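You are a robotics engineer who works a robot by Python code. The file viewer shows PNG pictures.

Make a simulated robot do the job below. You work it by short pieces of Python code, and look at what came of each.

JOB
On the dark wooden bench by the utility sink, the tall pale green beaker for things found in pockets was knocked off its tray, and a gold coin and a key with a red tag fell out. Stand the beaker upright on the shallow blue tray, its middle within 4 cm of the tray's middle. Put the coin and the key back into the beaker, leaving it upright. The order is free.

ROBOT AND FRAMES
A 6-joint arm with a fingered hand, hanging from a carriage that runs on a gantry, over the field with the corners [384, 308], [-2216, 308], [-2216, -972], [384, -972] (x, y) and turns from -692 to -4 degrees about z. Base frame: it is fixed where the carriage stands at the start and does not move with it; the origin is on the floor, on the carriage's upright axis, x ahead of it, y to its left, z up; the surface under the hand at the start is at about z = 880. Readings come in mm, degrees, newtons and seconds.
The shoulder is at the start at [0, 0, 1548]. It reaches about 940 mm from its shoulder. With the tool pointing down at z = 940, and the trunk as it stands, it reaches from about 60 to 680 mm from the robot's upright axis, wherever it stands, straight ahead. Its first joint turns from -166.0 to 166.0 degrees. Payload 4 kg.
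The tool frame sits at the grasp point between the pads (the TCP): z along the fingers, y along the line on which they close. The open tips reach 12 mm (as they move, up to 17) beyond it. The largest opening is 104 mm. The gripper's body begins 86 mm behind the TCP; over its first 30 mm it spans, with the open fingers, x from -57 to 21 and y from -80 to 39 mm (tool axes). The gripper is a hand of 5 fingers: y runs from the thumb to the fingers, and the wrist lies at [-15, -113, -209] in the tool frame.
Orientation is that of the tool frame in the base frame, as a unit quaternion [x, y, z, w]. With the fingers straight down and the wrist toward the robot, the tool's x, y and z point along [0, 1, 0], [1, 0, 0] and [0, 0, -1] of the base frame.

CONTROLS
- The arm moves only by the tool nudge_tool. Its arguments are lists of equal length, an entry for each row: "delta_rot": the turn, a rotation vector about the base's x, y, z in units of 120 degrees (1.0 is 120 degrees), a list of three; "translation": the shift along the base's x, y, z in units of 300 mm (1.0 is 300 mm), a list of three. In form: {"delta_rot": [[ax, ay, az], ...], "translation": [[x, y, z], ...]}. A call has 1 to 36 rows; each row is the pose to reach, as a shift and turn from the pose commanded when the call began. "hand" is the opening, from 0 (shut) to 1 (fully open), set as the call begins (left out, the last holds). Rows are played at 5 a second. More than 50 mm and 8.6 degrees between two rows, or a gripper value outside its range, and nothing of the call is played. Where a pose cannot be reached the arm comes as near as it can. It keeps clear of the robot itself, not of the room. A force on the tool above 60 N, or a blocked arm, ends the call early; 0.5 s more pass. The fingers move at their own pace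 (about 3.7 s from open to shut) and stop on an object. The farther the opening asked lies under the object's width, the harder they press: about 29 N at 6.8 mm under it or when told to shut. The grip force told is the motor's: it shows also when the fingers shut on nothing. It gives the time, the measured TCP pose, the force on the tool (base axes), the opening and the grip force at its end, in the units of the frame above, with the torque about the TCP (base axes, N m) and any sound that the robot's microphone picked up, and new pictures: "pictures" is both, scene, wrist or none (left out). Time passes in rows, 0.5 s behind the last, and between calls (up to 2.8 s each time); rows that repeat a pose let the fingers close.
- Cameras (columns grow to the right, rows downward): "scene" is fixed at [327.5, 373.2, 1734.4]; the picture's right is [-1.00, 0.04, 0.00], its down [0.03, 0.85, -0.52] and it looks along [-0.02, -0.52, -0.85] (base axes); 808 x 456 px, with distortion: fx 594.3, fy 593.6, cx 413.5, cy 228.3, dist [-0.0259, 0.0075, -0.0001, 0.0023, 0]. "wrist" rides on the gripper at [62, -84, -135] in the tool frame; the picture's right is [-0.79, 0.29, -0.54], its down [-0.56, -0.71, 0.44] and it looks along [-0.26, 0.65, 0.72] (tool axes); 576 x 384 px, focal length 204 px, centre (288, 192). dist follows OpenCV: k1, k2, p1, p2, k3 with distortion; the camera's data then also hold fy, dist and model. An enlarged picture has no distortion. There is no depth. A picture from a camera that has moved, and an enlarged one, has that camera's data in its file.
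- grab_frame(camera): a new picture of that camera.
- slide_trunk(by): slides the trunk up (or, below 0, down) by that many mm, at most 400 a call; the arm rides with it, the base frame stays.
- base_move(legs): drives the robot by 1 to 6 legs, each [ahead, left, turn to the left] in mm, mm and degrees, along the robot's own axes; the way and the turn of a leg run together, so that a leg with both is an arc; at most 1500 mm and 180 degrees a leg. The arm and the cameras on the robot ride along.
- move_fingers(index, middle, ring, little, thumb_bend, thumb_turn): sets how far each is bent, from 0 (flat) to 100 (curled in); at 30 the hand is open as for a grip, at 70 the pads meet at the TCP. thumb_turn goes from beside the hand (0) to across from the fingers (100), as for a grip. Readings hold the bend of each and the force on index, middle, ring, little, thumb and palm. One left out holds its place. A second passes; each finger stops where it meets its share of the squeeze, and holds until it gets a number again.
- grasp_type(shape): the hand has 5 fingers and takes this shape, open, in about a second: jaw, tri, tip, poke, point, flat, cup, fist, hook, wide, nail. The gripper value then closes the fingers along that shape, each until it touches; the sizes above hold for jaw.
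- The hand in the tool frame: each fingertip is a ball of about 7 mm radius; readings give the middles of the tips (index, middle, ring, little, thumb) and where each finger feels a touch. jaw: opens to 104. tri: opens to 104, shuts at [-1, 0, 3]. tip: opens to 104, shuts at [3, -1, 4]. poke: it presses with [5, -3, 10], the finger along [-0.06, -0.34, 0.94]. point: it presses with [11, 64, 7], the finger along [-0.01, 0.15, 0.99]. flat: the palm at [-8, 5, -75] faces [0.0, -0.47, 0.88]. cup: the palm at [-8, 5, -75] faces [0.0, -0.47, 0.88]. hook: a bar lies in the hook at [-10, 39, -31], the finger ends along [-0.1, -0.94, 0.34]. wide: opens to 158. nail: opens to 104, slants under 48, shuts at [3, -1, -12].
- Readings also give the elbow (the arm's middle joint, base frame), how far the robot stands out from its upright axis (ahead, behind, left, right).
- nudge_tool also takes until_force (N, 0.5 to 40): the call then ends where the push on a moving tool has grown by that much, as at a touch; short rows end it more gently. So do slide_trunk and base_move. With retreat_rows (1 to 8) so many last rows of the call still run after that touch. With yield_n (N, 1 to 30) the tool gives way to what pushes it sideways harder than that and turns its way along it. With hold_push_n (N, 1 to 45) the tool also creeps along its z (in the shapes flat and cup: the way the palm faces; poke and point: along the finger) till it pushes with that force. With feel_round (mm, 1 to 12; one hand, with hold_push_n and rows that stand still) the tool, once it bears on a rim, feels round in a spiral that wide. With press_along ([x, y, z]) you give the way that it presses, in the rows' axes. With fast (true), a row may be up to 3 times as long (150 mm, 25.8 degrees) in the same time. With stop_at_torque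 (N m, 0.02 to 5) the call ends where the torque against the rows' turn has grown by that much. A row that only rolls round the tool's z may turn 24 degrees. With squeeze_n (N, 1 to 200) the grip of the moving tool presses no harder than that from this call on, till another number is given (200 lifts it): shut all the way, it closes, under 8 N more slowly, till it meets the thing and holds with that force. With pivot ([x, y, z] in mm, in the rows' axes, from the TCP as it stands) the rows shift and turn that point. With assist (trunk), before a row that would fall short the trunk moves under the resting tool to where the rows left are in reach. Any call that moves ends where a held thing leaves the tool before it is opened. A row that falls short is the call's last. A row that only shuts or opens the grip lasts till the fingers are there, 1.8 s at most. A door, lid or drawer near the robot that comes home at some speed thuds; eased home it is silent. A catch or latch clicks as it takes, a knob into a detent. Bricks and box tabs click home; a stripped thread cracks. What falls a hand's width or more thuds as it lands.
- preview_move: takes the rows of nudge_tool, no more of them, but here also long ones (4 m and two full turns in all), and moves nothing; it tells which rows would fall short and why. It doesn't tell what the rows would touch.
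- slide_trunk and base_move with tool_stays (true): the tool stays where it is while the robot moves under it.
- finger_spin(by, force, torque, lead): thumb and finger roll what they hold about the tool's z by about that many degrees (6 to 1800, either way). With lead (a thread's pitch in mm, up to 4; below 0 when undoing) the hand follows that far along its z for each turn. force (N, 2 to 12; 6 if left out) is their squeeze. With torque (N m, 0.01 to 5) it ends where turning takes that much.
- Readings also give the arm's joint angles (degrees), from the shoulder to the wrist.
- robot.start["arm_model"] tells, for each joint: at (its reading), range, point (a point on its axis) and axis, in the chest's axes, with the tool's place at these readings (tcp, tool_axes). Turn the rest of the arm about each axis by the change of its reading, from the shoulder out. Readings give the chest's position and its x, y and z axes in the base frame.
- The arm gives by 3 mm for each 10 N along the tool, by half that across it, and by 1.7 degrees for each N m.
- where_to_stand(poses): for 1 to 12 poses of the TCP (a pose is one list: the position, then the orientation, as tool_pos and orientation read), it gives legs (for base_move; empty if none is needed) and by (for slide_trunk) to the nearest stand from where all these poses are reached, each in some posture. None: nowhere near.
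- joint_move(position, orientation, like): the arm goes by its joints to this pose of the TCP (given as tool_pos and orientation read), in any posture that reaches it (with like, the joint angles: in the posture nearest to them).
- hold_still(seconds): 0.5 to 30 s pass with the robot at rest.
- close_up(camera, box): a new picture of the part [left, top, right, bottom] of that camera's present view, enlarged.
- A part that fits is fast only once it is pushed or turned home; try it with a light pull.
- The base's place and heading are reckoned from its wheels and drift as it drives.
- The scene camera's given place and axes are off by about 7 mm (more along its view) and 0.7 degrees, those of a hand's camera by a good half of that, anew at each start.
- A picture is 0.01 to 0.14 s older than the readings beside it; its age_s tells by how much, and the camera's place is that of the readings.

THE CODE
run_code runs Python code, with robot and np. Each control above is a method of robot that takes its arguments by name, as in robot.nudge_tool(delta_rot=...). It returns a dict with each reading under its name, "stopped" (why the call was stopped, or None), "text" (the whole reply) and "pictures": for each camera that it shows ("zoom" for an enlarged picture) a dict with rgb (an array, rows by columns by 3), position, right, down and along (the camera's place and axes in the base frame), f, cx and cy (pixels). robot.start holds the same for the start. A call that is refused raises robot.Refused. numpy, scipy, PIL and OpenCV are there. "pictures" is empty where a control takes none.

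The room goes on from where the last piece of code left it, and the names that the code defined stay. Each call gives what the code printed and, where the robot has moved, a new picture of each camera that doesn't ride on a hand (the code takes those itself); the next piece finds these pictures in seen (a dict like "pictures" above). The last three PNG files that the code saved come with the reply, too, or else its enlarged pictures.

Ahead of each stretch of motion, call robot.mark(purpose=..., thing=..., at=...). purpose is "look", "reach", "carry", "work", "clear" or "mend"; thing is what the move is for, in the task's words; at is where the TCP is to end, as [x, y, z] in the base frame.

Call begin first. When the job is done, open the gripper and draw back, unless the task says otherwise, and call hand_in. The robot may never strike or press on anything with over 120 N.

Request:
begin()

```text
The code runs in /workdir/runs/start0.
time_s: 0.0
tool_pos: [349.6, -210.7, 981.5]
orientation: [0.707, 0.707, 0.0, 0.001]
wrist_force: [0.7, -0.6, 0.7]
moment: [0.04, -0.01, 0.01]
grip_width: 103.6
gripper_force: 0.0
shape: jaw
bend: [30.0, 30.0, 30.0, 30.0, 30.0, 98.0]
finger forces: [0.0, 0.0, 0.1, 0.0, 0.0, 0.1]
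fingertips: [[11.4, 57.5, 2.4], [-10.4, 59.4, 4.3], [-31.1, 59.5, 0.4], [-55.0, 54.6, -17.8], [-0.6, -59.1, 2.4]]
joint angles: [56.9, 1.4, 0.0, 100.1, -72.2, -58.0, 18.5]
elbow: [27.6, -39.9, 1173.6]
trunk travel left (down, up): [-498.0, 100.0]
robot x, y, heading: [-0.3, 1.2, 0.2]
stands out: [426.0, 98.0, 98.0, 300.0]
chest position: [0.2, 0.1, 1547.4]
chest axes: [[1.0, 0.0, 0.0], [0.0, 1.0, 0.0], [0.0, 0.0, 1.0]]
at 0 s; pictures: scene
```

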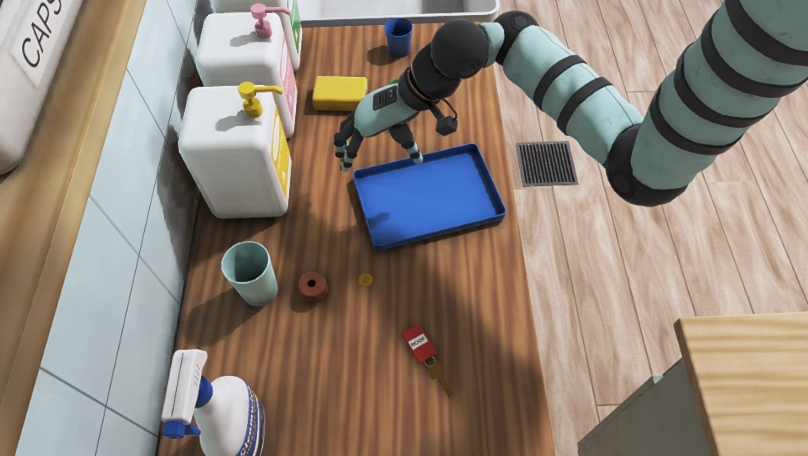

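```python
from PIL import Image
import json
print({k:v for k,v in robot.start.items() if k not in('pictures','text')})
s=robot.start['pictures']['scene']
print({k:v for k,v in s.items() if k!='rgb'})
w=robot.grab_frame(camera='wrist')
print(w['text'])
W=w['pictures']['wrist']
print({k:v for k,v in W.items() if k!='rgb'})
Image.fromarray(W['rgb']).resize((1152,768)).save('w.png')
z=robot.close_up(camera='scene',box=[200,210,400,330])
print(z['text'])
Z=z['pictures']['zoom'];print({k:v for k,v in Z.items() if k!='rgb'},Z['rgb'].shape)
Image.fromarray(Z['rgb']).save('z1.png')
z=robot.close_up(camera='scene',box=[360,310,500,410])
Z2=z['pictures']['zoom']
Image.fromarray(Z2['rgb']).save('z2.png')
```

```text
{'stopped': None, 'time_s': 0.0, 'tool_pos': [349.6, -210.7, 981.5], 'orientation': [0.707, 0.707, 0.0, 0.001], 'wrist_force': [0.7, -0.6, 0.7], 'moment': [0.04, -0.01, 0.01], 'grip_width': 103.6, 'gripper_force': 0.0, 'shape': 'jaw', 'bend': [30.0, 30.0, 30.0, 30.0, 30.0, 98.0], 'finger forces': [0.0, 0.0, 0.1, 0.0, 0.0, 0.1], 'fingertips': [[11.4, 57.5, 2.4], [-10.4, 59.4, 4.3], [-31.1, 59.5, 0.4], [-55.0, 54.6, -17.8], [-0.6, -59.1, 2.4]], 'joint angles': [56.9, 1.4, 0.0, 100.1, -72.2, -58.0, 18.5], 'elbow': [27.6, -39.9, 1173.6], 'trunk travel left (down, up)': [-498.0, 100.0], 'robot x, y, heading': [-0.3, 1.2, 0.2], 'stands out': [426.0, 98.0, 98.0, 300.0], 'chest position': [0.2, 0.1, 1547.4], 'chest axes': [[1.0, 0.0, 0.0], [0.0, 1.0, 0.0], [0.0, 0.0, 1.0]], 'arm_model': {'at': [56.95, 1.43, 0.0, 100.13, -72.22, -58.05, 18.46], 'range': [[-164.0, 164.0], [-66.0, 124.0], [0.0, 0.0], [2.0, 147.0], [-84.0, 84.0], [-115.0, 115.0], [-172.0, 172.0]], 'point': [[0.0, 0.0, 102.8], [0.0, 0.0, 0.0], [1.5, -2.4, -112.7], [25.6, -39.3, -374.8], [161.1, -247.6, -362.3], [236.2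, -226.6, -357.5], [278.3, -226.6, -413.4]], 'axis': [[0.0, 0.0, -1.0], [-0.8382, -0.5454, 0.0], [0.0, 0.0, 0.0], [-0.8382, -0.5454, 0.0], [0.1093, -0.168, -0.9797], [0.2528, -0.9485, 0.1909], [0.6015, -0.0004, -0.7988]], 'slides': [False, False, False, False, False, False, False], 'tcp': [349.6, -211.7, -566.8], 'tool_axes': [[0.0001, 1.0, -0.0004], [1.0, -0.0001, -0.0004], [-0.0004, -0.0004, -1.0]]}}
{'position': array([ 327.5,  373.2, 1734.4]), 'right': array([-0.9993,  0.0363,  0.    ]), 'down': array([ 0.0309,  0.8516, -0.5232]), 'along': array([-0.019 , -0.5229, -0.8522]), 'f': 594.3, 'cx': 413.5, 'cy': 228.3, 'fy': 593.6, 'dist': array([-0.0259,  0.0075, -0.0001,  0.0023,  0.    ]), 'model': 'radial', 'age_s': 0.063}
taken
{'position': array([ 266.7, -152. , 1115.8]), 'right': array([ 0.2899, -0.7876,  0.5439]), 'down': array([-0.7065, -0.5594, -0.4335]), 'along': array([ 0.6456, -0.2585, -0.7185]), 'f': 204.0, 'cx': 288.0, 'cy': 192.0, 'age_s': 0.022}
3.77 times; it has an f, cx and cy of its own
{'position': array([ 327.5,  373.2, 1734.4]), 'right': array([-0.9993,  0.0363,  0.    ]), 'down': array([ 0.0309,  0.8516, -0.5232]), 'along': array([-0.019 , -0.5229, -0.8522]), 'f': 2239.4, 'cx': 834.3, 'cy': 69.2, 'age_s': 0.063} (455, 808, 3)
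at 0 s; pictures: w.png, z1.png, z2.png
```

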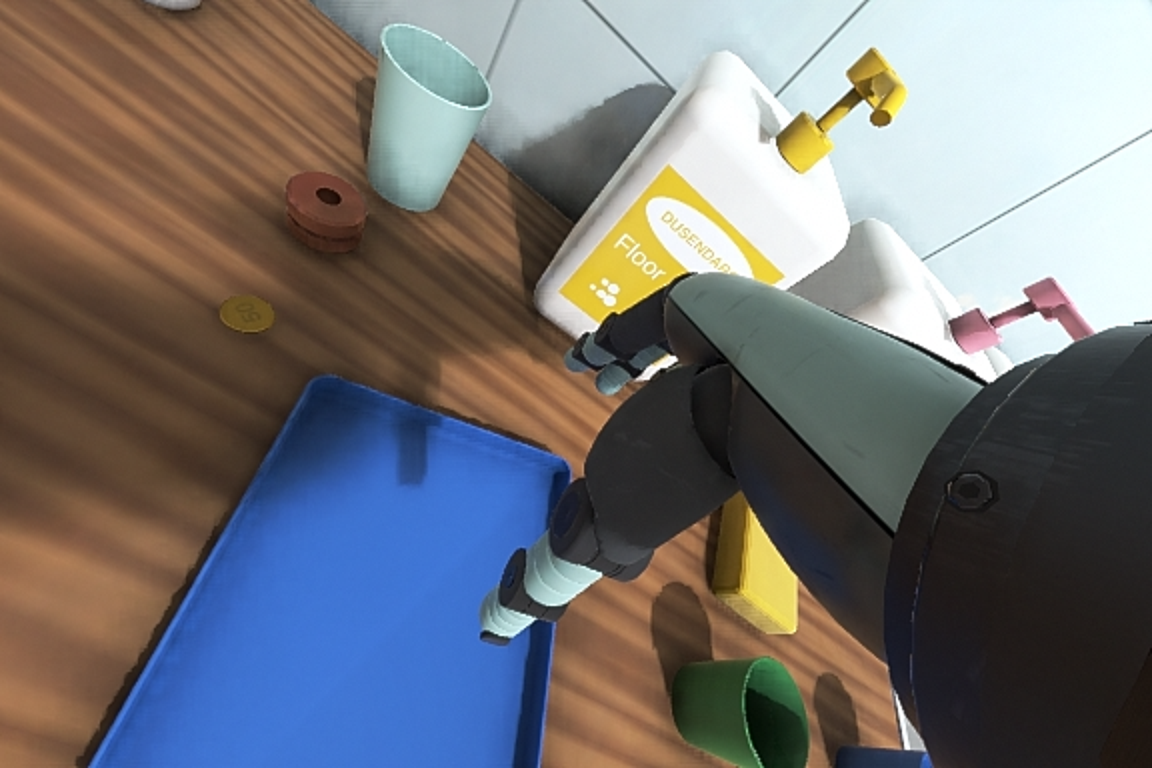

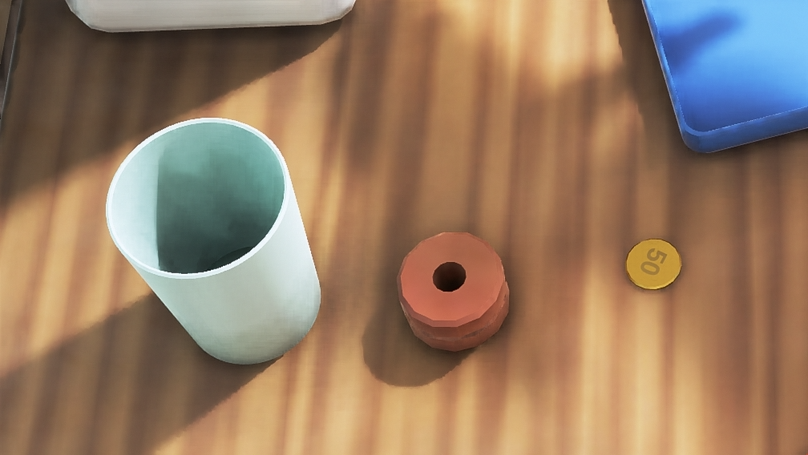

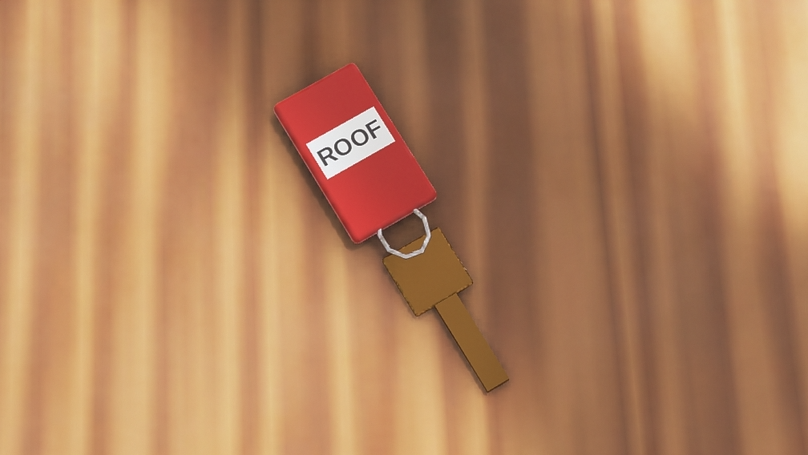

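```python
import cv2
from scipy.spatial.transform import Rotation as Rot
def ray(P,u,v):
    f=P['f'];fy=P.get('fy',f)
    if 'dist' in P:
        K=np.array([[f,0,P['cx']],[0,fy,P['cy']],[0,0,1]])
        x,y=cv2.undistortPoints(np.array([[[u,v]]],float),K,np.array(P['dist'],float))[0,0]
    else: x,y=(u-P['cx'])/f,(v-P['cy'])/fy
    d=np.array(P['along'])+x*np.array(P['right'])+y*np.array(P['down'])
    return np.array(P['position'],float),d/np.linalg.norm(d)
def onz(P,u,v,z=880):
    o,d=ray(P,u,v);return o+d*(z-o[2])/d[2]
def tri(*obs):
    A=np.zeros((3,3));b=np.zeros(3);rs=[]
    for P,u,v in obs:
        o,d=ray(P,u,v);M=np.eye(3)-np.outer(d,d);A+=M;b+=M@o;rs.append((M,o))
    p=np.linalg.solve(A,b)
    return p,[np.linalg.norm(M@(p-o)) for M,o in rs]
def proj(P,p):
    q=np.array(p,float)-P['position'];z=q@P['along'];x=q@P['right']/z;y=q@P['down']/z
    if 'dist' in P:
        k1,k2,p1,p2,k3=P['dist'];r=x*x+y*y;s=1+k1*r+k2*r*r
        x,y=x*s+2*p1*x*y+p2*(r+2*x*x),y*s+p1*(r+2*y*y)+2*p2*x*y
    return np.array([P['cx']+P['f']*x,P['cy']+P.get('fy',P['f'])*y])
np.set_printoptions(precision=1,suppress=True)
S0=s;W0=W;Z1=Z
print('coin',onz(Z1,653,263),onz(W0,246.5/2,314/2),tri((Z1,653,263),(W0,246.5/2-.25,314/2-.25)))
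print('spool',tri((Z1,449,276),(W0,328/2-.25,196/2-.25)))
print('rim',tri((Z1,198,197),(W0,436/2,67/2)))
for n,u,v in [('t1',274,105),('t2',354,62),('t3',438,196),('t4',357,243),('tip',497,386),('h1',384,260),('h2',440,228),('h3',473,283),('h4',416,316)]:
    print(n,onz(Z2,u,v))
def zoom(cam,box,name):
    z=robot.close_up(camera=cam,box=box)['pictures']['zoom'];Image.fromarray(z['rgb']).save(name);return z
Z3=zoom('scene',[330,130,530,260],'z3.png')
Z4=zoom('wrist',[140,0,290,120],'z4.png')
Z5=zoom('wrist',[90,130,190,210],'z5.png')
```

```text
coin [389.  -57.2 880. ] [382.6 -48.9 880. ] (array([384.6, -52.2, 885.4]), [np.float64(4.450236695309834), np.float64(4.450236695309855)])
spool (array([466.4, -36.4, 908.4]), [np.float64(4.913278986527637), np.float64(4.9132789865276765)])
rim (array([553.9, -40.2, 971.6]), [np.float64(6.0267700692018185), np.float64(6.026770069201938)])
t1 [334.   35.8 880. ]
t2 [306.5  21.3 880. ]
t3 [280.7  69.6 880. ]
t4 [308.1  84.6 880. ]
tip [265.5 132.9 880. ]
h1 [299.5  90.6 880. ]
h2 [280.7  80.5 880. ]
h3 [271.   99.3 880. ]
h4 [290.1 109.5 880. ]
at 0 s; pictures: z3.png, z4.png, z5.png
```

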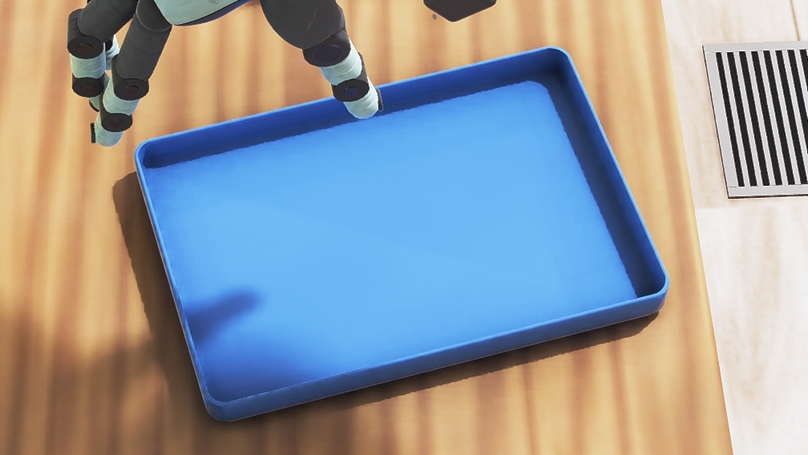

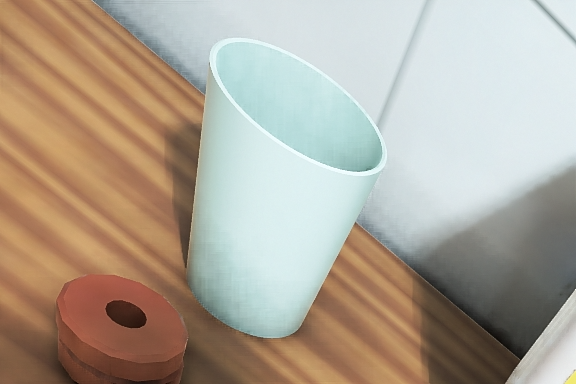

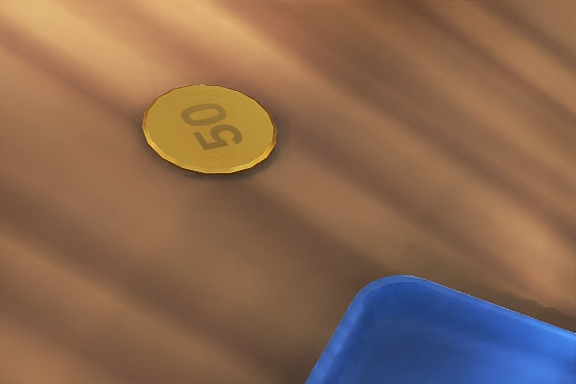

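```python
from PIL import ImageDraw
st=robot.start
def Rm(r): return Rot.from_quat(r['orientation']).as_matrix()
def tips(r): return np.array(r['tool_pos'])+np.array(r['fingertips'])@Rm(r).T
def draw(P,pts,name,rad=None):
    im=Image.fromarray(P['rgb']).copy();d=ImageDraw.Draw(im)
    for p in pts:
        u,v=proj(P,p);r=2
        d.ellipse([u-r,v-r,u+r,v+r],fill='red')
        if rad:
            r=rad*P['f']/((p-P['position'])@P['along']);d.ellipse([u-r,v-r,u+r,v+r],outline='red')
    im.save(name)
Z6=zoom('scene',[320,110,440,180],'a.png');draw(Z6,tips(st),'a.png',7)
Z7=zoom('wrist',[200,140,380,340],'b.png');draw(Z7,tips(st),'b.png',7)
print(tips(st))
for u,v in [(133,142),(562,42),(674,291),(211,412)]: print(onz(Z3,u,v,900))
print(Z4['f'],Z4['cx'],Z4['cy'])
```

```text
[[ 407.1 -199.3  979.2]
 [ 409.  -221.1  977.3]
 [ 409.1 -241.8  981.2]
 [ 404.2 -265.7  999.5]
 [ 290.5 -211.3  979. ]]
[ 411.7 -261.6  900. ]
[ 190.7 -318.2  900. ]
[ 151.  -162.9  900. ]
[ 372.9 -104.2  900. ]
652.8 521.6 614.4
at 0 s; pictures: a.png, b.png
```

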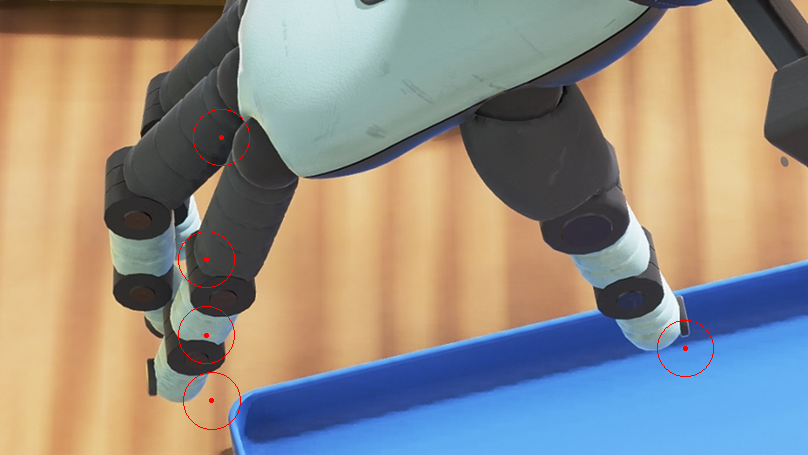

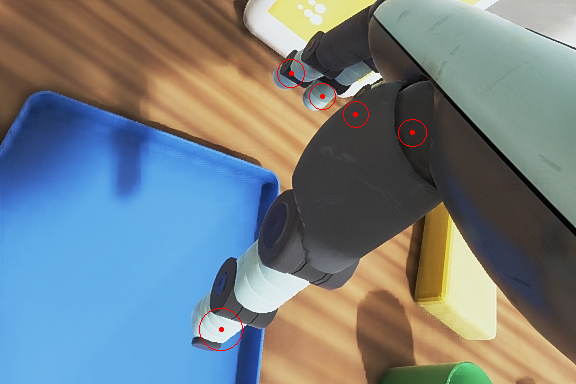

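```python
from scipy.optimize import least_squares
def corr(P,c):
    # c: 3 position (camera axes, mm), 3 rotation (camera axes, deg)
    Q=dict(P);A=np.array([P['right'],P['down'],P['along']],float).T
    Q['position']=np.array(P['position'])+A@c[:3]
    B=A@Rot.from_rotvec(np.radians(c[3:6])).as_matrix()
    Q['right'],Q['down'],Q['along']=B.T
    return Q
T0=tips(st)
def mm(P,p,uv): return (proj(P,p)-uv)*((p-P['position'])@P['along'])/P['f']
rimS=[(107,208),(119,167),(150,137),(210,118),(255,129),(285,168),(289,195),(275,231),(240,262),(180,278),(140,268),(115,240)]
rimW=[(209,60),(216,43),(238,38),(290,52),(340,85),(375,125),(386,155),(378,172),(355,175),(300,159),(250,122),(220,86)]
botS=[(321,295),(312,327),(285,353),(250,364),(220,359)]
botW=[(188,285),(200,305),(230,327),(268,338),(293,333)]
def res(x):
    cs,cw=x[:6],x[6:12];zt=x[12];coin=np.array([*x[13:15],zt+2.5]);sp=x[15:18];b=x[18:20];h,r1,r0=x[20:23]
    R=[cs[:3]/[5,5,8],cs[3:]/.5,cw[:3]/3,cw[3:]/.3,[(zt-880)/3]]
    R+=[mm(corr(Z6,cs),T0[0],(181,376))/1.2,mm(corr(Z6,cs),T0[4],(655,322))/1.2]
    R+=[mm(corr(Z7,cw),T0[0],(288,75))/1,mm(corr(Z7,cw),T0[1],(318,96))/1,mm(corr(Z7,cw),T0[4],(214,326))/1]
    R+=[mm(corr(Z1,cs),coin,(653.5,263))/.5,mm(corr(Z5,cw),coin,(209.5,128))/.5]
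    R+=[mm(corr(Z1,cs),sp,(449,276))/.5,mm(corr(Z4,cw),sp,(125.5,314))/.5]
    for P,c,pts,z,r in[(Z1,cs,rimS,zt+h,r1),(Z4,cw,rimW,zt+h,r1),(Z1,cs,botS,zt,r0),(Z4,cw,botW,zt,r0)]:
        Q=corr(P,c);R.append([(np.linalg.norm(onz(Q,u,v,z)[:2]-b)-r)/1 for u,v in pts])
    return np.concatenate(R)
x0=np.r_[np.zeros(12),880,382,-50,460,-30,905,547,-35,100,35,26]
sol=least_squares(res,x0);x=sol.x
np.set_printoptions(precision=2)
print(x[:6],x[6:12],x[12:],sol.cost);print(sol.fun)
CS,CW=x[:6],x[6:12]
sc=lambda P:corr(P,CS); wc=lambda P:corr(P,CW)
c=[onz(sc(Z3),u,v,900) for u,v in [(133,142),(562,42),(674,291),(211,412)]];print(c,np.mean(c,0))
print('wall',onz(sc(S0),181,320),onz(sc(S0),197,230))
print('jerry',onz(sc(S0),218,218),onz(sc(S0),285,215))
for n,u,v in [('t1',274,105),('t2',354,62),('t3',438,196),('t4',357,243),('tip',497,386)]:
    print(n,onz(sc(Z2),u,v,884))
```

```text
[ 3.52  2.03  4.31 -0.25  0.19  0.19] [ 2.24 -0.51 -2.31 -0.11 -0.03 -0.1 ] [879.48 382.19 -49.88 463.26 -34.66 907.31 549.41 -39.9   93.36  34.59
  28.37] 5.342229678275411
[ 0.7   0.41  0.54 -0.49  0.38  0.38  0.75 -0.17 -0.77 -0.38 -0.09 -0.33
 -0.17  0.04 -0.17  0.45 -0.15 -0.45 -0.52 -0.04  0.33  0.46 -0.05 -0.59
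 -0.05 -0.35  0.51  0.05  0.04  0.06 -0.03 -0.1   0.35 -0.03  0.03 -0.1
 -0.79 -0.11 -0.12 -0.48 -0.01  0.46 -0.28  0.12 -0.1  -0.41  0.7   0.71
 -0.42 -0.41  0.05 -0.3   1.34  0.21 -0.32  0.05  0.32  0.21 -0.01 -0.56
 -0.4   0.4   0.35  0.03 -0.38]
[array([ 403.73, -253.  ,  900.  ]), array([ 184.53, -308.12,  900.  ]), array([ 145.73, -154.49,  900.  ]), array([366.05, -97.32, 900.  ])] [ 275.01 -203.23  900.  ]
wall [666.23   7.31 880.  ] [ 665.32 -154.65  880.  ]
jerry [ 632.93 -177.2   880.  ] [ 519.15 -178.63  880.  ]
t1 [328.1   43.07 884.  ]
t2 [300.83  28.92 884.  ]
t3 [275.56  76.61 884.  ]
t4 [302.7   91.29 884.  ]
tip [260.85 139.24 884.  ]
at 0 s; pictures: none, as the robot has not moved
```

```python
from scipy.spatial.transform import Slerp
from scipy.special import comb
last=robot.start
def show(r,extra=()):
    for k in ('stopped','time_s','tool_pos','orientation','wrist_force','grip_width','gripper_force','finger forces','joint angles')+tuple(extra):
        print(k,r.get(k),end='; ')
    print()
def Rdown(yaw):  # yaw of tool y from base x
    return Rot.from_euler('z',yaw,degrees=True)*Rot.from_matrix(np.array([[0,1,0],[1,0,0],[0,0,-1.]]).T)
def plan(ctrl,R1=None,step=35,astep=7,p0=None,R0=None,rspan=(0,1),nmin=2):
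    p0=np.array(last['tool_pos'] if p0 is None else p0,float);R0=Rot.from_quat(last['orientation']) if R0 is None else R0
    C=np.array([p0]+[np.array(c,float) for c in ctrl]);m=len(C)-1
    rv=(R1*R0.inv()).as_rotvec() if R1 is not None else np.zeros(3)
    for n in range(nmin,37):
        u=np.arange(n+1)/n;t=0.35*u+0.65*(3*u*u-2*u**3)
        P=sum(comb(m,i)*((1-t)**(m-i)*t**i)[:,None]*C[i] for i in range(m+1))
        a=np.clip((t-rspan[0])/(rspan[1]-rspan[0]),0,1)
        V=a[:,None]*rv
        if np.linalg.norm(np.diff(P,axis=0),axis=1).max()<=step and np.degrees(np.linalg.norm(np.diff(V,axis=0),axis=1).max())<=astep:break
    return dict(translation=((P[1:]-p0)/300).tolist(),delta_rot=(np.degrees(V[1:])/120).tolist())
def go(rows,**kw):
    global last
    last=robot.nudge_tool(**rows,**kw);show(last);return last
def still(n): return dict(translation=[[0,0,0]]*n,delta_rot=[[0,0,0]]*n)
def savew(r,name='w.png'):
    P=r['pictures']['wrist'];Image.fromarray(P['rgb']).resize((1152,768),Image.LANCZOS).save(name);return P
rows=plan([[390,-50,1030],[490,-40,1030],[549,-40,1005]],Rdown(0))
print(np.array(rows['translation'])*300+last['tool_pos'])
pv=robot.preview_move(**rows);print(pv['text'])
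```

```text
[[ 354.99 -191.26  987.35]
 [ 364.41 -164.32  995.37]
 [ 378.23 -134.76 1003.97]
 [ 396.37 -106.72 1011.71]
 [ 418.17  -83.03 1017.52]
 [ 442.32  -65.09 1020.81]
 [ 467.15  -52.94 1021.45]
 [ 490.85  -45.7  1019.74]
 [ 511.82  -42.02 1016.34]
 [ 528.88  -40.51 1012.11]
 [ 541.36  -40.06 1008.01]
 [ 549.    -40.   1005.  ]]
every row is in reach
fingertips at the last pose, as now bent (base frame): [[607.0, -30.0, 1001.0], [608.0, -51.0, 1000.0], [608.0, -72.0, 1004.0], [604.0, -96.0, 1022.0], [490.0, -41.0, 1003.0]]
at 0 s; pictures: scene
```

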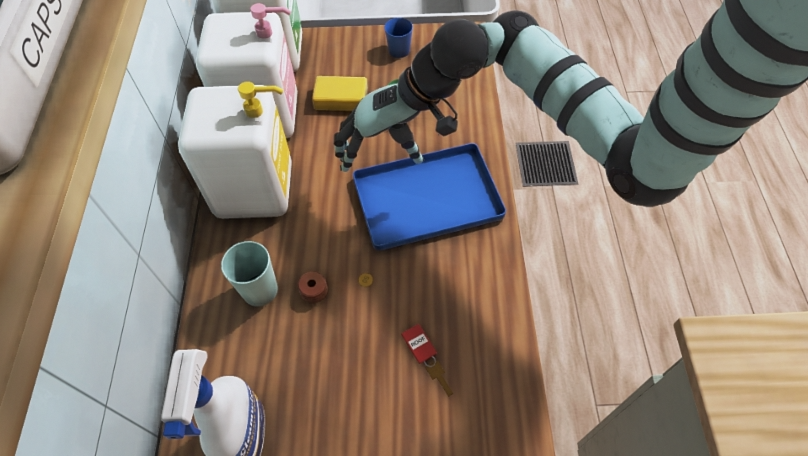

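```python
robot.mark(purpose='reach',thing='pale green beaker',at=[549,-40,950])
last=robot.grasp_type(shape='tri');show(last,('fingertips','bend'))
rows=plan([[390,-50,1030],[520,-40,1040],[549,-40,1000]],Rdown(0))
r=go(rows,hand=1.0,pictures='wrist');W1=savew(r)
Za=zoom('scene',[170,170,350,320],'a.png')
```

```text
stopped None; time_s 0.9; tool_pos [349.6, -210.7, 981.6]; orientation [0.707, 0.707, 0.0, 0.001]; wrist_force [-0.2, 0.4, -0.4]; grip_width 104.1; gripper_force 0.0; finger forces [0.0, 0.0, 0.1, 0.0, 0.0, 0.0]; joint angles [56.9, 1.4, 0.0, 100.2, -72.2, -58.0, 18.5]; fingertips [[11.4, 57.5, 2.4], [-10.4, 59.4, 4.3], [-26.4, -7.4, -50.4], [-41.3, -11.1, -55.5], [-0.6, -59.1, 2.4]]; bend [30.0, 30.0, 92.0, 92.0, 30.0, 98.0]; 
stopped None; time_s 4.0; tool_pos [549.3, -42.1, 998.8]; orientation [0.707, 0.707, -0.001, 0.0]; wrist_force [0.2, -0.2, 0.5]; grip_width 104.1; gripper_force 0.1; finger forces [0.0, 0.1, 0.1, 0.0, 0.1, 0.0]; joint angles [9.7, 12.0, 0.0, 88.3, -13.0, -63.2, 3.8];
at 4 s; pictures: scene, w.png, a.png
```

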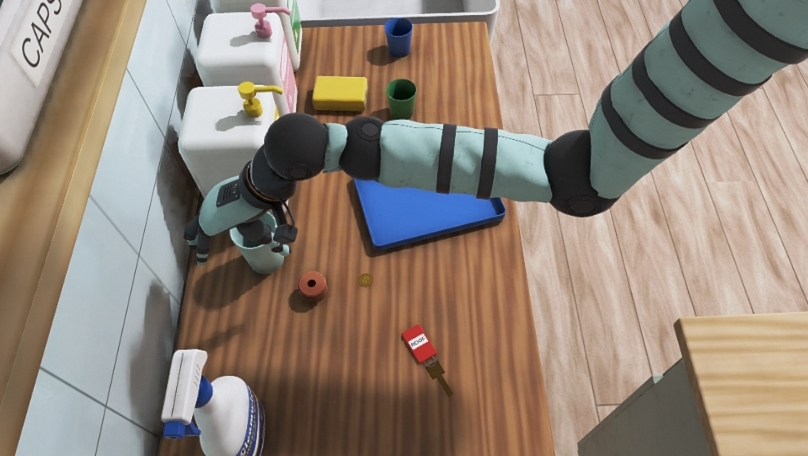

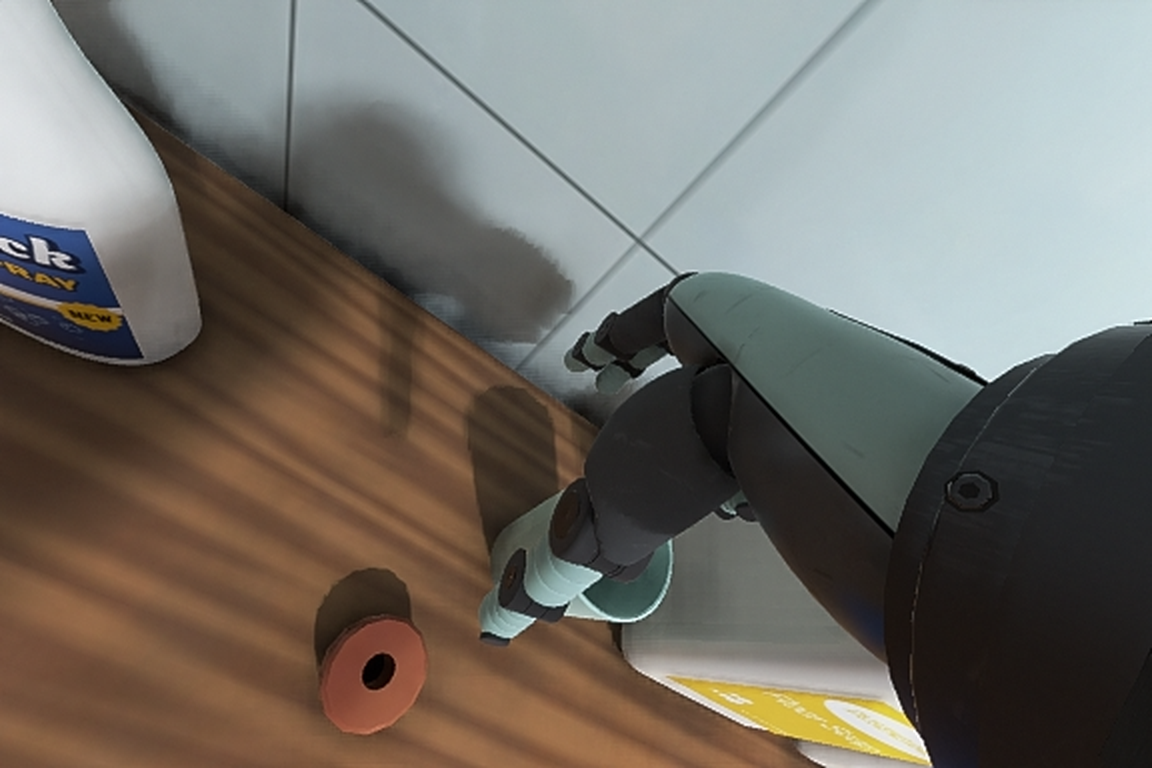

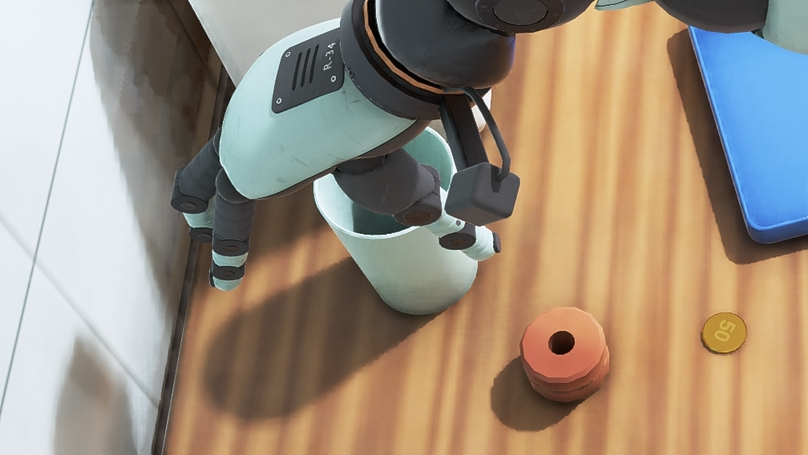

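```python
print(last['text'])
Zb=zoom('scene',[210,195,310,285],'a.png')
Zc=zoom('wrist',[225,220,375,340],'b.png')
print(onz(wc(W1),378/2-.25,670/2-.25,907.3))
```

```text
time_s: 4.0
tool_pos: [549.3, -42.1, 998.8]
orientation: [0.707, 0.707, -0.001, 0.0]
wrist_force: [0.2, -0.2, 0.5]
moment: [0.0, 0.03, -0.02]
grip_width: 104.1
gripper_force: 0.1
shape: tri
bend: [30.0, 30.0, 95.0, 96.0, 30.0, 98.0]
finger forces: [0.0, 0.1, 0.1, 0.0, 0.1, 0.0]
fingertips: [[11.4, 57.5, 2.4], [-10.4, 59.4, 4.3], [-26.2, -7.8, -54.8], [-42.1, -10.1, -61.7], [-0.1, -60.0, 2.0]]
joint angles: [9.7, 12.0, 0.0, 88.3, -13.0, -63.2, 3.8]
elbow: [112.8, -19.1, 1185.9]
joints allow a turn about the tool's z of: [70.0, -70.0]
trunk travel left (down, up): [-498.0, 100.0]
robot x, y, heading: [-0.3, 1.2, 0.2]
stands out: [625.0, 94.0, 94.0, 104.0]
chest position: [0.2, 0.1, 1547.4]
chest axes: [[1.0, 0.0, 0.0], [0.0, 1.0, 0.0], [0.0, 0.0, 1.0]]
[466.03 -28.44 907.3 ]
at 4 s; pictures: a.png, b.png
```

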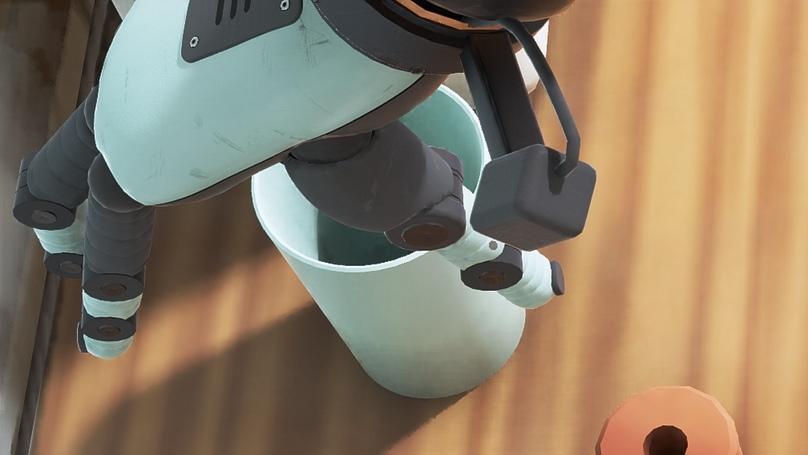

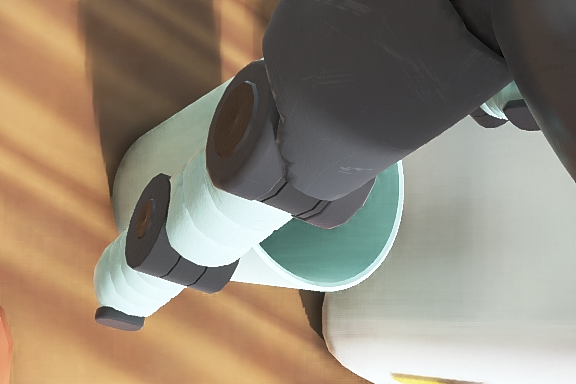

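```python
Zd=zoom('wrist',[140,290,240,380],'c.png')
print(Zd['position'],W1['position'])
rimS2=[(251,190),(258,222),(285,255),(345,272),(400,263),(445,86),(475,115),(489,155)]
rimW2=[(403,165),(404,205),(390,250),(360,283),(325,291),(285,277),(258,252)]
botS2=[(525,320),(517,352),(490,383),(440,398),(400,394)]
```

```text
[ 464.7   20.3 1135.6] [ 464.7   20.3 1135.6]
at 4 s; pictures: c.png
```

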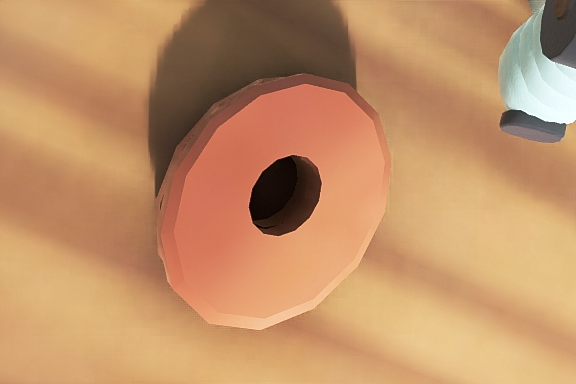

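```python
T1=tips(last)
def res2(x):
    cs,cw=x[:6],x[6:12];zt=x[12];sp=x[15:18];h,r1,r0=x[20:23];b=x[23:25]
    R=[res(x[:23])]
    R+=[mm(corr(Zd,cw),sp,(285,195))/.7]
    R+=[mm(corr(Zb,cs),T1[0],(108,334))/1.2,mm(corr(Zb,cs),T1[4],(529,283))/1.2]
    for P,c,pts,z,r in[(Zb,cs,rimS2,zt+h,r1),(Zc,cw,rimW2,zt+h,r1),(Zb,cs,botS2,zt,r0)]:
        Q=corr(P,c);R.append([(np.linalg.norm(onz(Q,u,v,z)[:2]-b)-r)/1 for u,v in pts])
    return np.concatenate(R)
sol=least_squares(res2,np.r_[x[:23],545,-90]);x=sol.x
print(x[:6],x[6:12],x[12:],sol.cost);print(sol.fun)
CS,CW=x[:6],x[6:12]
```

```text
[ 6.29  1.36 -4.5  -0.37  0.05  0.21] [ 3.3   0.11 -3.85  0.02 -0.12 -0.28] [877.33 382.57 -48.56 464.65 -32.55 905.4  551.47 -38.14  95.13  35.01
  28.47 545.72 -94.61] 17.770893373063945
[ 1.26  0.27 -0.56 -0.75  0.09  0.42  1.1   0.04 -1.28  0.07 -0.4  -0.94
 -0.89  0.52 -0.59  0.04 -0.55 -1.15 -0.57 -0.88  0.27 -0.37 -1.25 -0.32
 -0.2  -0.27  0.15 -0.05  1.19 -0.47 -0.27 -0.17  0.32 -0.04  0.02 -0.09
 -0.77 -0.1  -0.16 -0.59 -0.19  0.29 -0.41  0.26 -0.01 -0.39  0.64  0.6
 -0.55 -0.5   0.02 -0.28  1.48  0.38 -0.15 -0.1   0.08 -0.02 -0.11 -0.46
 -0.34  0.25  0.03 -0.26 -0.45  2.2   1.01  0.26 -1.18  0.57 -1.33  0.17
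  0.42  0.7  -0.27 -0.71  0.42  0.07  0.37  0.45  0.2  -0.35 -0.27 -0.35
 -0.28 -0.15 -0.08  0.89  1.44 -0.26 -0.61]
at 4 s; pictures: none, as the robot has not moved
```

```python
robot.mark(purpose='reach',thing='pale green beaker',at=[545,-95,954])
rows=plan([[545,-95,998],[545,-95,954]],Rdown(0),step=20,p0=[549.1,-41,999.5])
r=go(rows,pictures='wrist');W2=savew(r)
Za=zoom('scene',[190,170,340,290],'a.png')
```

```text
stopped None; time_s 5.5; tool_pos [545.5, -95.6, 954.6]; orientation [0.707, 0.707, 0.0, 0.001]; wrist_force [-0.2, 1.4, -0.7]; grip_width 104.1; gripper_force 0.0; finger forces [0.1, 0.0, 0.0, 0.0, 0.1, 0.0]; joint angles [17.5, 13.5, 0.0, 78.2, -18.2, -54.7, 0.9];
at 6 s; pictures: scene, w.png, a.png
```

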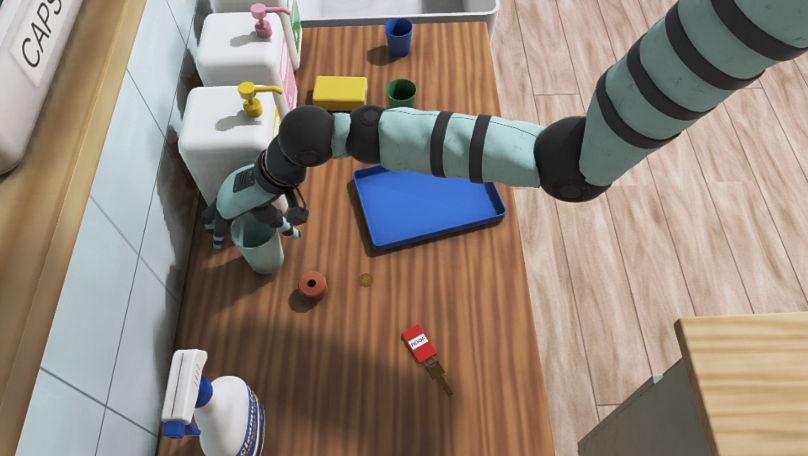

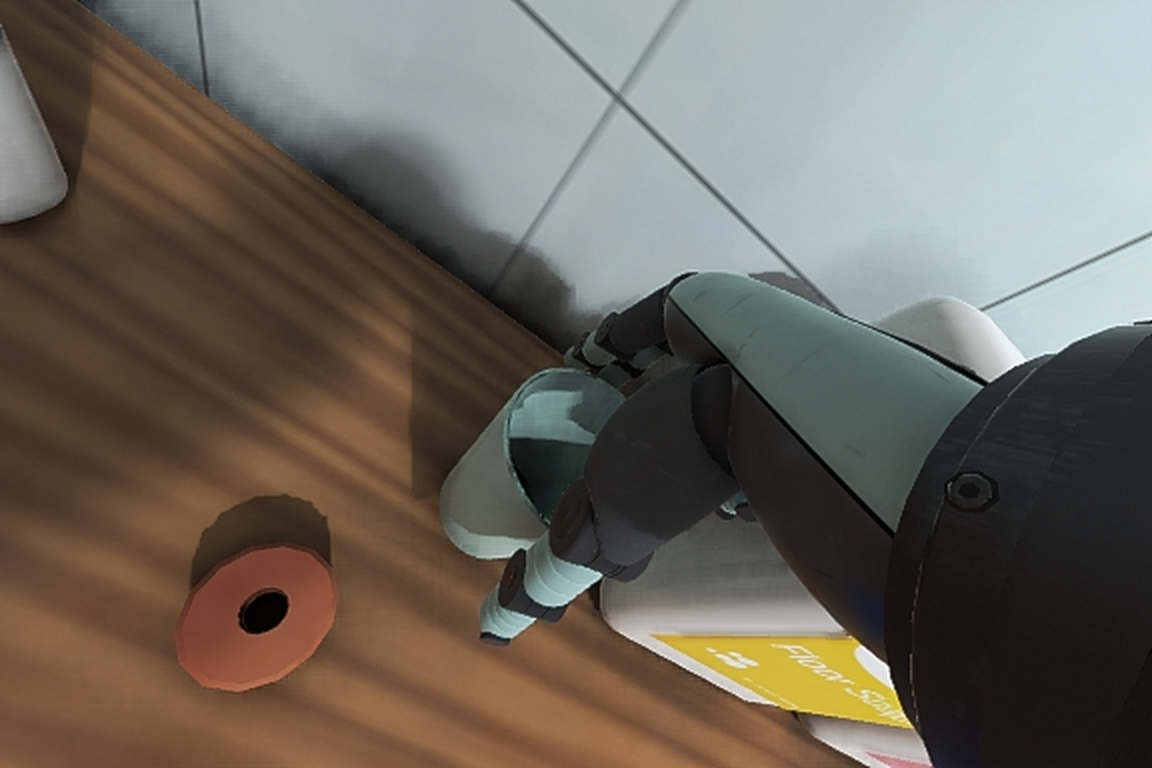

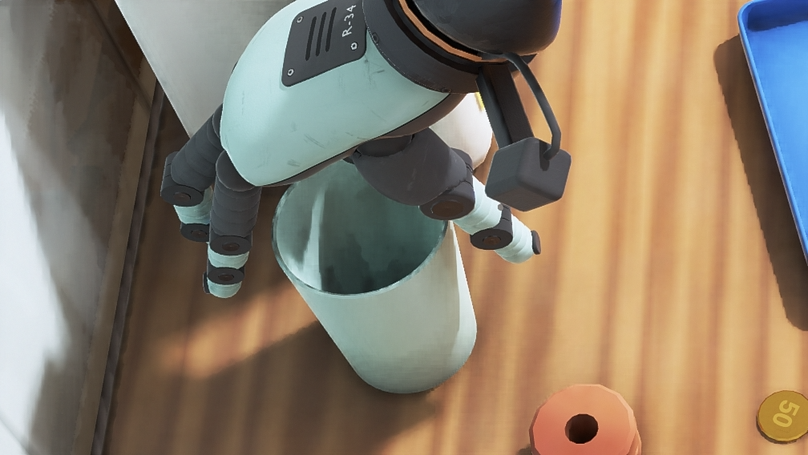

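```python
r=go(still(8),hand=0.45,squeeze_n=10,pictures='wrist');show(r,('fingertips',));W3=savew(r)
print(r['text'])
Za=zoom('scene',[190,170,340,290],'a.png')
```

```text
stopped None; time_s 8.3; tool_pos [545.4, -95.6, 954.6]; orientation [0.707, 0.707, 0.0, 0.001]; wrist_force [-0.4, 0.0, -0.5]; grip_width 56.3; gripper_force 9.7; finger forces [4.5, 4.8, 0.1, 0.0, 9.3, 0.0]; joint angles [17.5, 13.5, 0.0, 78.3, -18.1, -54.7, 0.9]; 
stopped None; time_s 8.3; tool_pos [545.4, -95.6, 954.6]; orientation [0.707, 0.707, 0.0, 0.001]; wrist_force [-0.4, 0.0, -0.5]; grip_width 56.3; gripper_force 9.7; finger forces [4.5, 4.8, 0.1, 0.0, 9.3, 0.0]; joint angles [17.5, 13.5, 0.0, 78.3, -18.1, -54.7, 0.9]; fingertips [[8.3, 36.2, 3.2], [-9.8, 35.1, 3.9], [-27.5, -3.9, -66.2], [-43.2, -6.6, -69.7], [-0.1, -36.0, 3.3]]; 
time_s: 8.3
tool_pos: [545.4, -95.6, 954.6]
orientation: [0.707, 0.707, 0.0, 0.001]
wrist_force: [-0.4, 0.0, -0.5]
mean force: [0.08, -0.02, -0.01]
moment: [-0.01, 0.04, 0.02]
grip_width: 56.3
gripper_force: 9.7
shape: tri
bend: [47.0, 49.0, 100.0, 100.0, 49.0, 100.0]
finger forces: [4.5, 4.8, 0.1, 0.0, 9.3, 0.0]
fingertips: [[8.3, 36.2, 3.2], [-9.8, 35.1, 3.9], [-27.5, -3.9, -66.2], [-43.2, -6.6, -69.7], [-0.1, -36.0, 3.3]]
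touch: [[7.8, 31.3, 4.1], [-9.4, 29.9, 3.0], -, -, [0.5, -31.5, 2.7]]
joint angles: [17.5, 13.5, 0.0, 78.3, -18.1, -54.7, 0.9]
elbow: [120.4, -38.2, 1190.4]
joints allow a turn about the tool's z of: [90.0, -60.0]
trunk travel left (down, up): [-498.0, 100.0]
robot x, y, heading: [-0.3, 1.2, 0.2]
stands out: [613.0, 94.0, 94.0, 157.0]
chest position: [0.2, 0.1, 1547.4]
chest axes: [[1.0, 0.0, 0.0], [0.0, 1.0, 0.0], [0.0, 0.0, 1.0]]
at 8 s; pictures: scene, w.png, a.png
```

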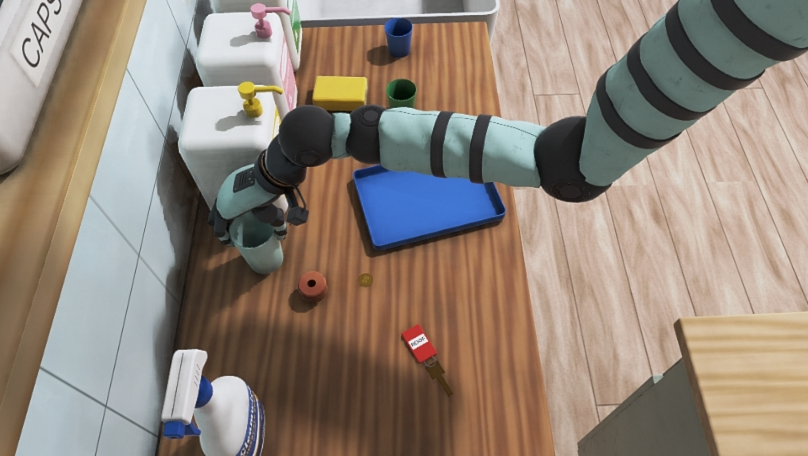

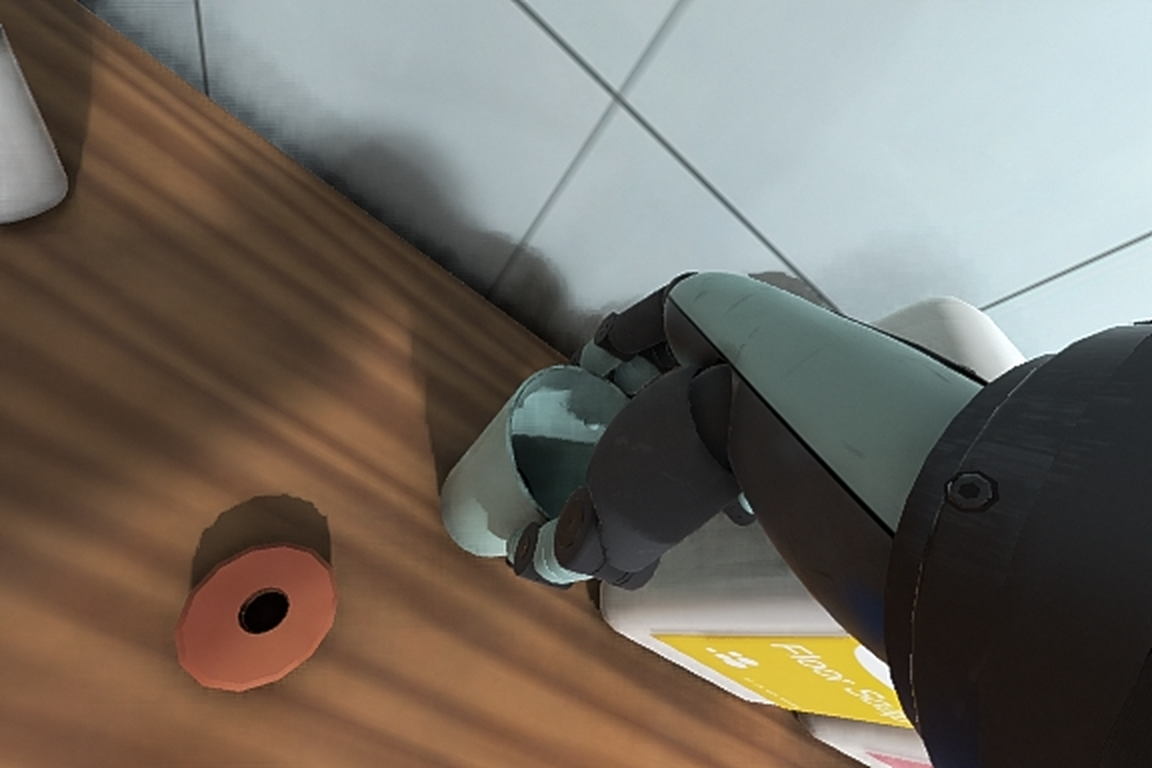

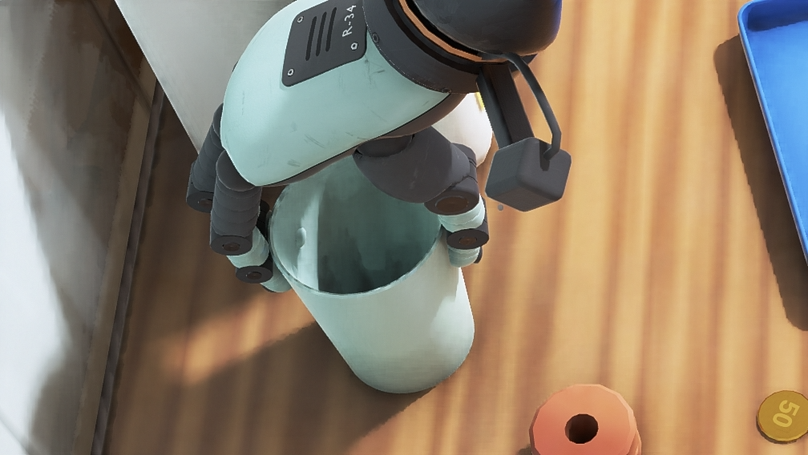

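```python
c=[onz(sc(Z3),u,v,898) for u,v in [(133,142),(562,42),(674,291),(211,412)]];print(np.mean(c,0))
rows=plan([[545,-90,1040],[430,-80,1025],[276,-203,1040],[276,-203,972]],Rdown(0),step=30)
print(np.array(rows['translation'])*300+last['tool_pos'])
pv=robot.preview_move(**rows);print(pv['text'])
if 'every row is in reach' in pv['text']:
    robot.mark(purpose='carry',thing='pale green beaker',at=[276,-203,958])
    r=go(rows,pictures='wrist');W4=savew(r)
    Za=zoom('scene',[330,110,530,260],'a.png')
```

```text
[ 274.56 -203.26  898.  ]
[[ 545.03  -95.1   961.9 ]
 [ 543.42  -94.41  971.14]
 [ 539.68  -93.72  981.31]
 [ 532.99  -93.31  991.47]
 [ 522.71  -93.63 1000.87]
 [ 508.49  -95.21 1008.98]
 [ 490.34  -98.55 1015.5 ]
 [ 468.63 -104.04 1020.31]
 [ 444.11 -111.86 1023.39]
 [ 417.84 -121.91 1024.79]
 [ 391.06 -133.76 1024.56]
 [ 365.12 -146.71 1022.75]
 [ 341.3  -159.86 1019.39]
 [ 320.66 -172.26 1014.56]
 [ 303.96 -183.04 1008.37]
 [ 291.53 -191.55 1001.09]
 [ 283.23 -197.52  993.14]
 [ 278.5  -201.06  985.13]
 [ 276.45 -202.65  977.8 ]
 [ 276.   -203.    972.  ]]
would fall short: row 14, 15, 16, 17, 18, 19 (row 14: joint 4 at its end (1 is at the shoulder); short by 25.0 mm and 0.0 degrees; the last pose is in reach with the trunk moved by 50.0 mm; with assist the robot looks for a place from which the rows are in reach)
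fingertips at the last pose, as now bent (base frame): [[312.0, -193.0, 967.0], [311.0, -212.0, 967.0], [272.0, -230.0, 1037.0], [269.0, -246.0, 1041.0], [240.0, -202.0, 968.0]]
at 8 s; pictures: scene
```

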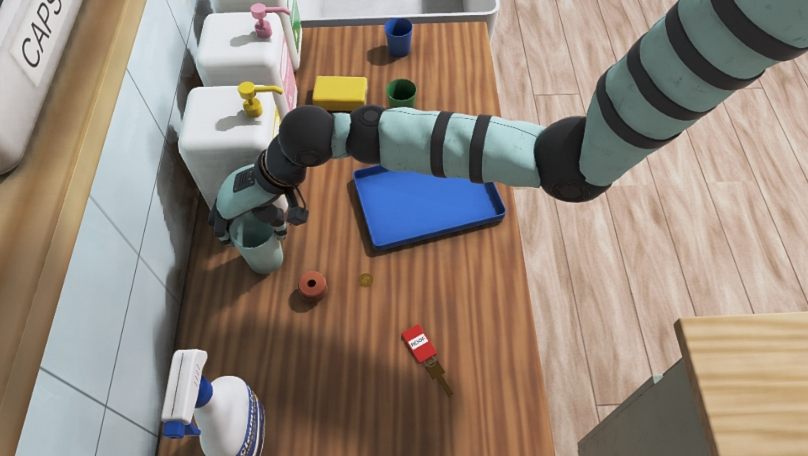

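```python
rows=plan([[545,-90,1040],[430,-80,1025],[275,-203,1040],[275,-203,972]],Rdown(-30),step=30,rspan=(0.3,0.9))
pv=robot.preview_move(**rows);print(pv['text'])
if 'every row is in reach' in pv['text']:
    robot.mark(purpose='carry',thing='pale green beaker',at=[275,-203,958])
    r=go(rows,pictures='wrist');W4=savew(r)
    Za=zoom('scene',[330,110,530,260],'a.png')
```

```text
every row is in reach
fingertips at the last pose, as now bent (base frame): [[310.0, -213.0, 967.0], [300.0, -229.0, 967.0], [258.0, -224.0, 1037.0], [247.0, -236.0, 1041.0], [243.0, -184.0, 968.0]]
stopped None; time_s 12.7; tool_pos [275.7, -202.6, 972.2]; orientation [0.866, 0.5, 0.001, -0.002]; wrist_force [0.1, -0.4, 0.0]; grip_width 55.9; gripper_force 9.9; finger forces [4.8, 4.7, 0.0, 0.0, 9.6, 0.1]; joint angles [52.2, -19.2, 0.0, 116.1, -26.9, -59.4, 5.7];
at 13 s; pictures: scene, w.png, a.png
```

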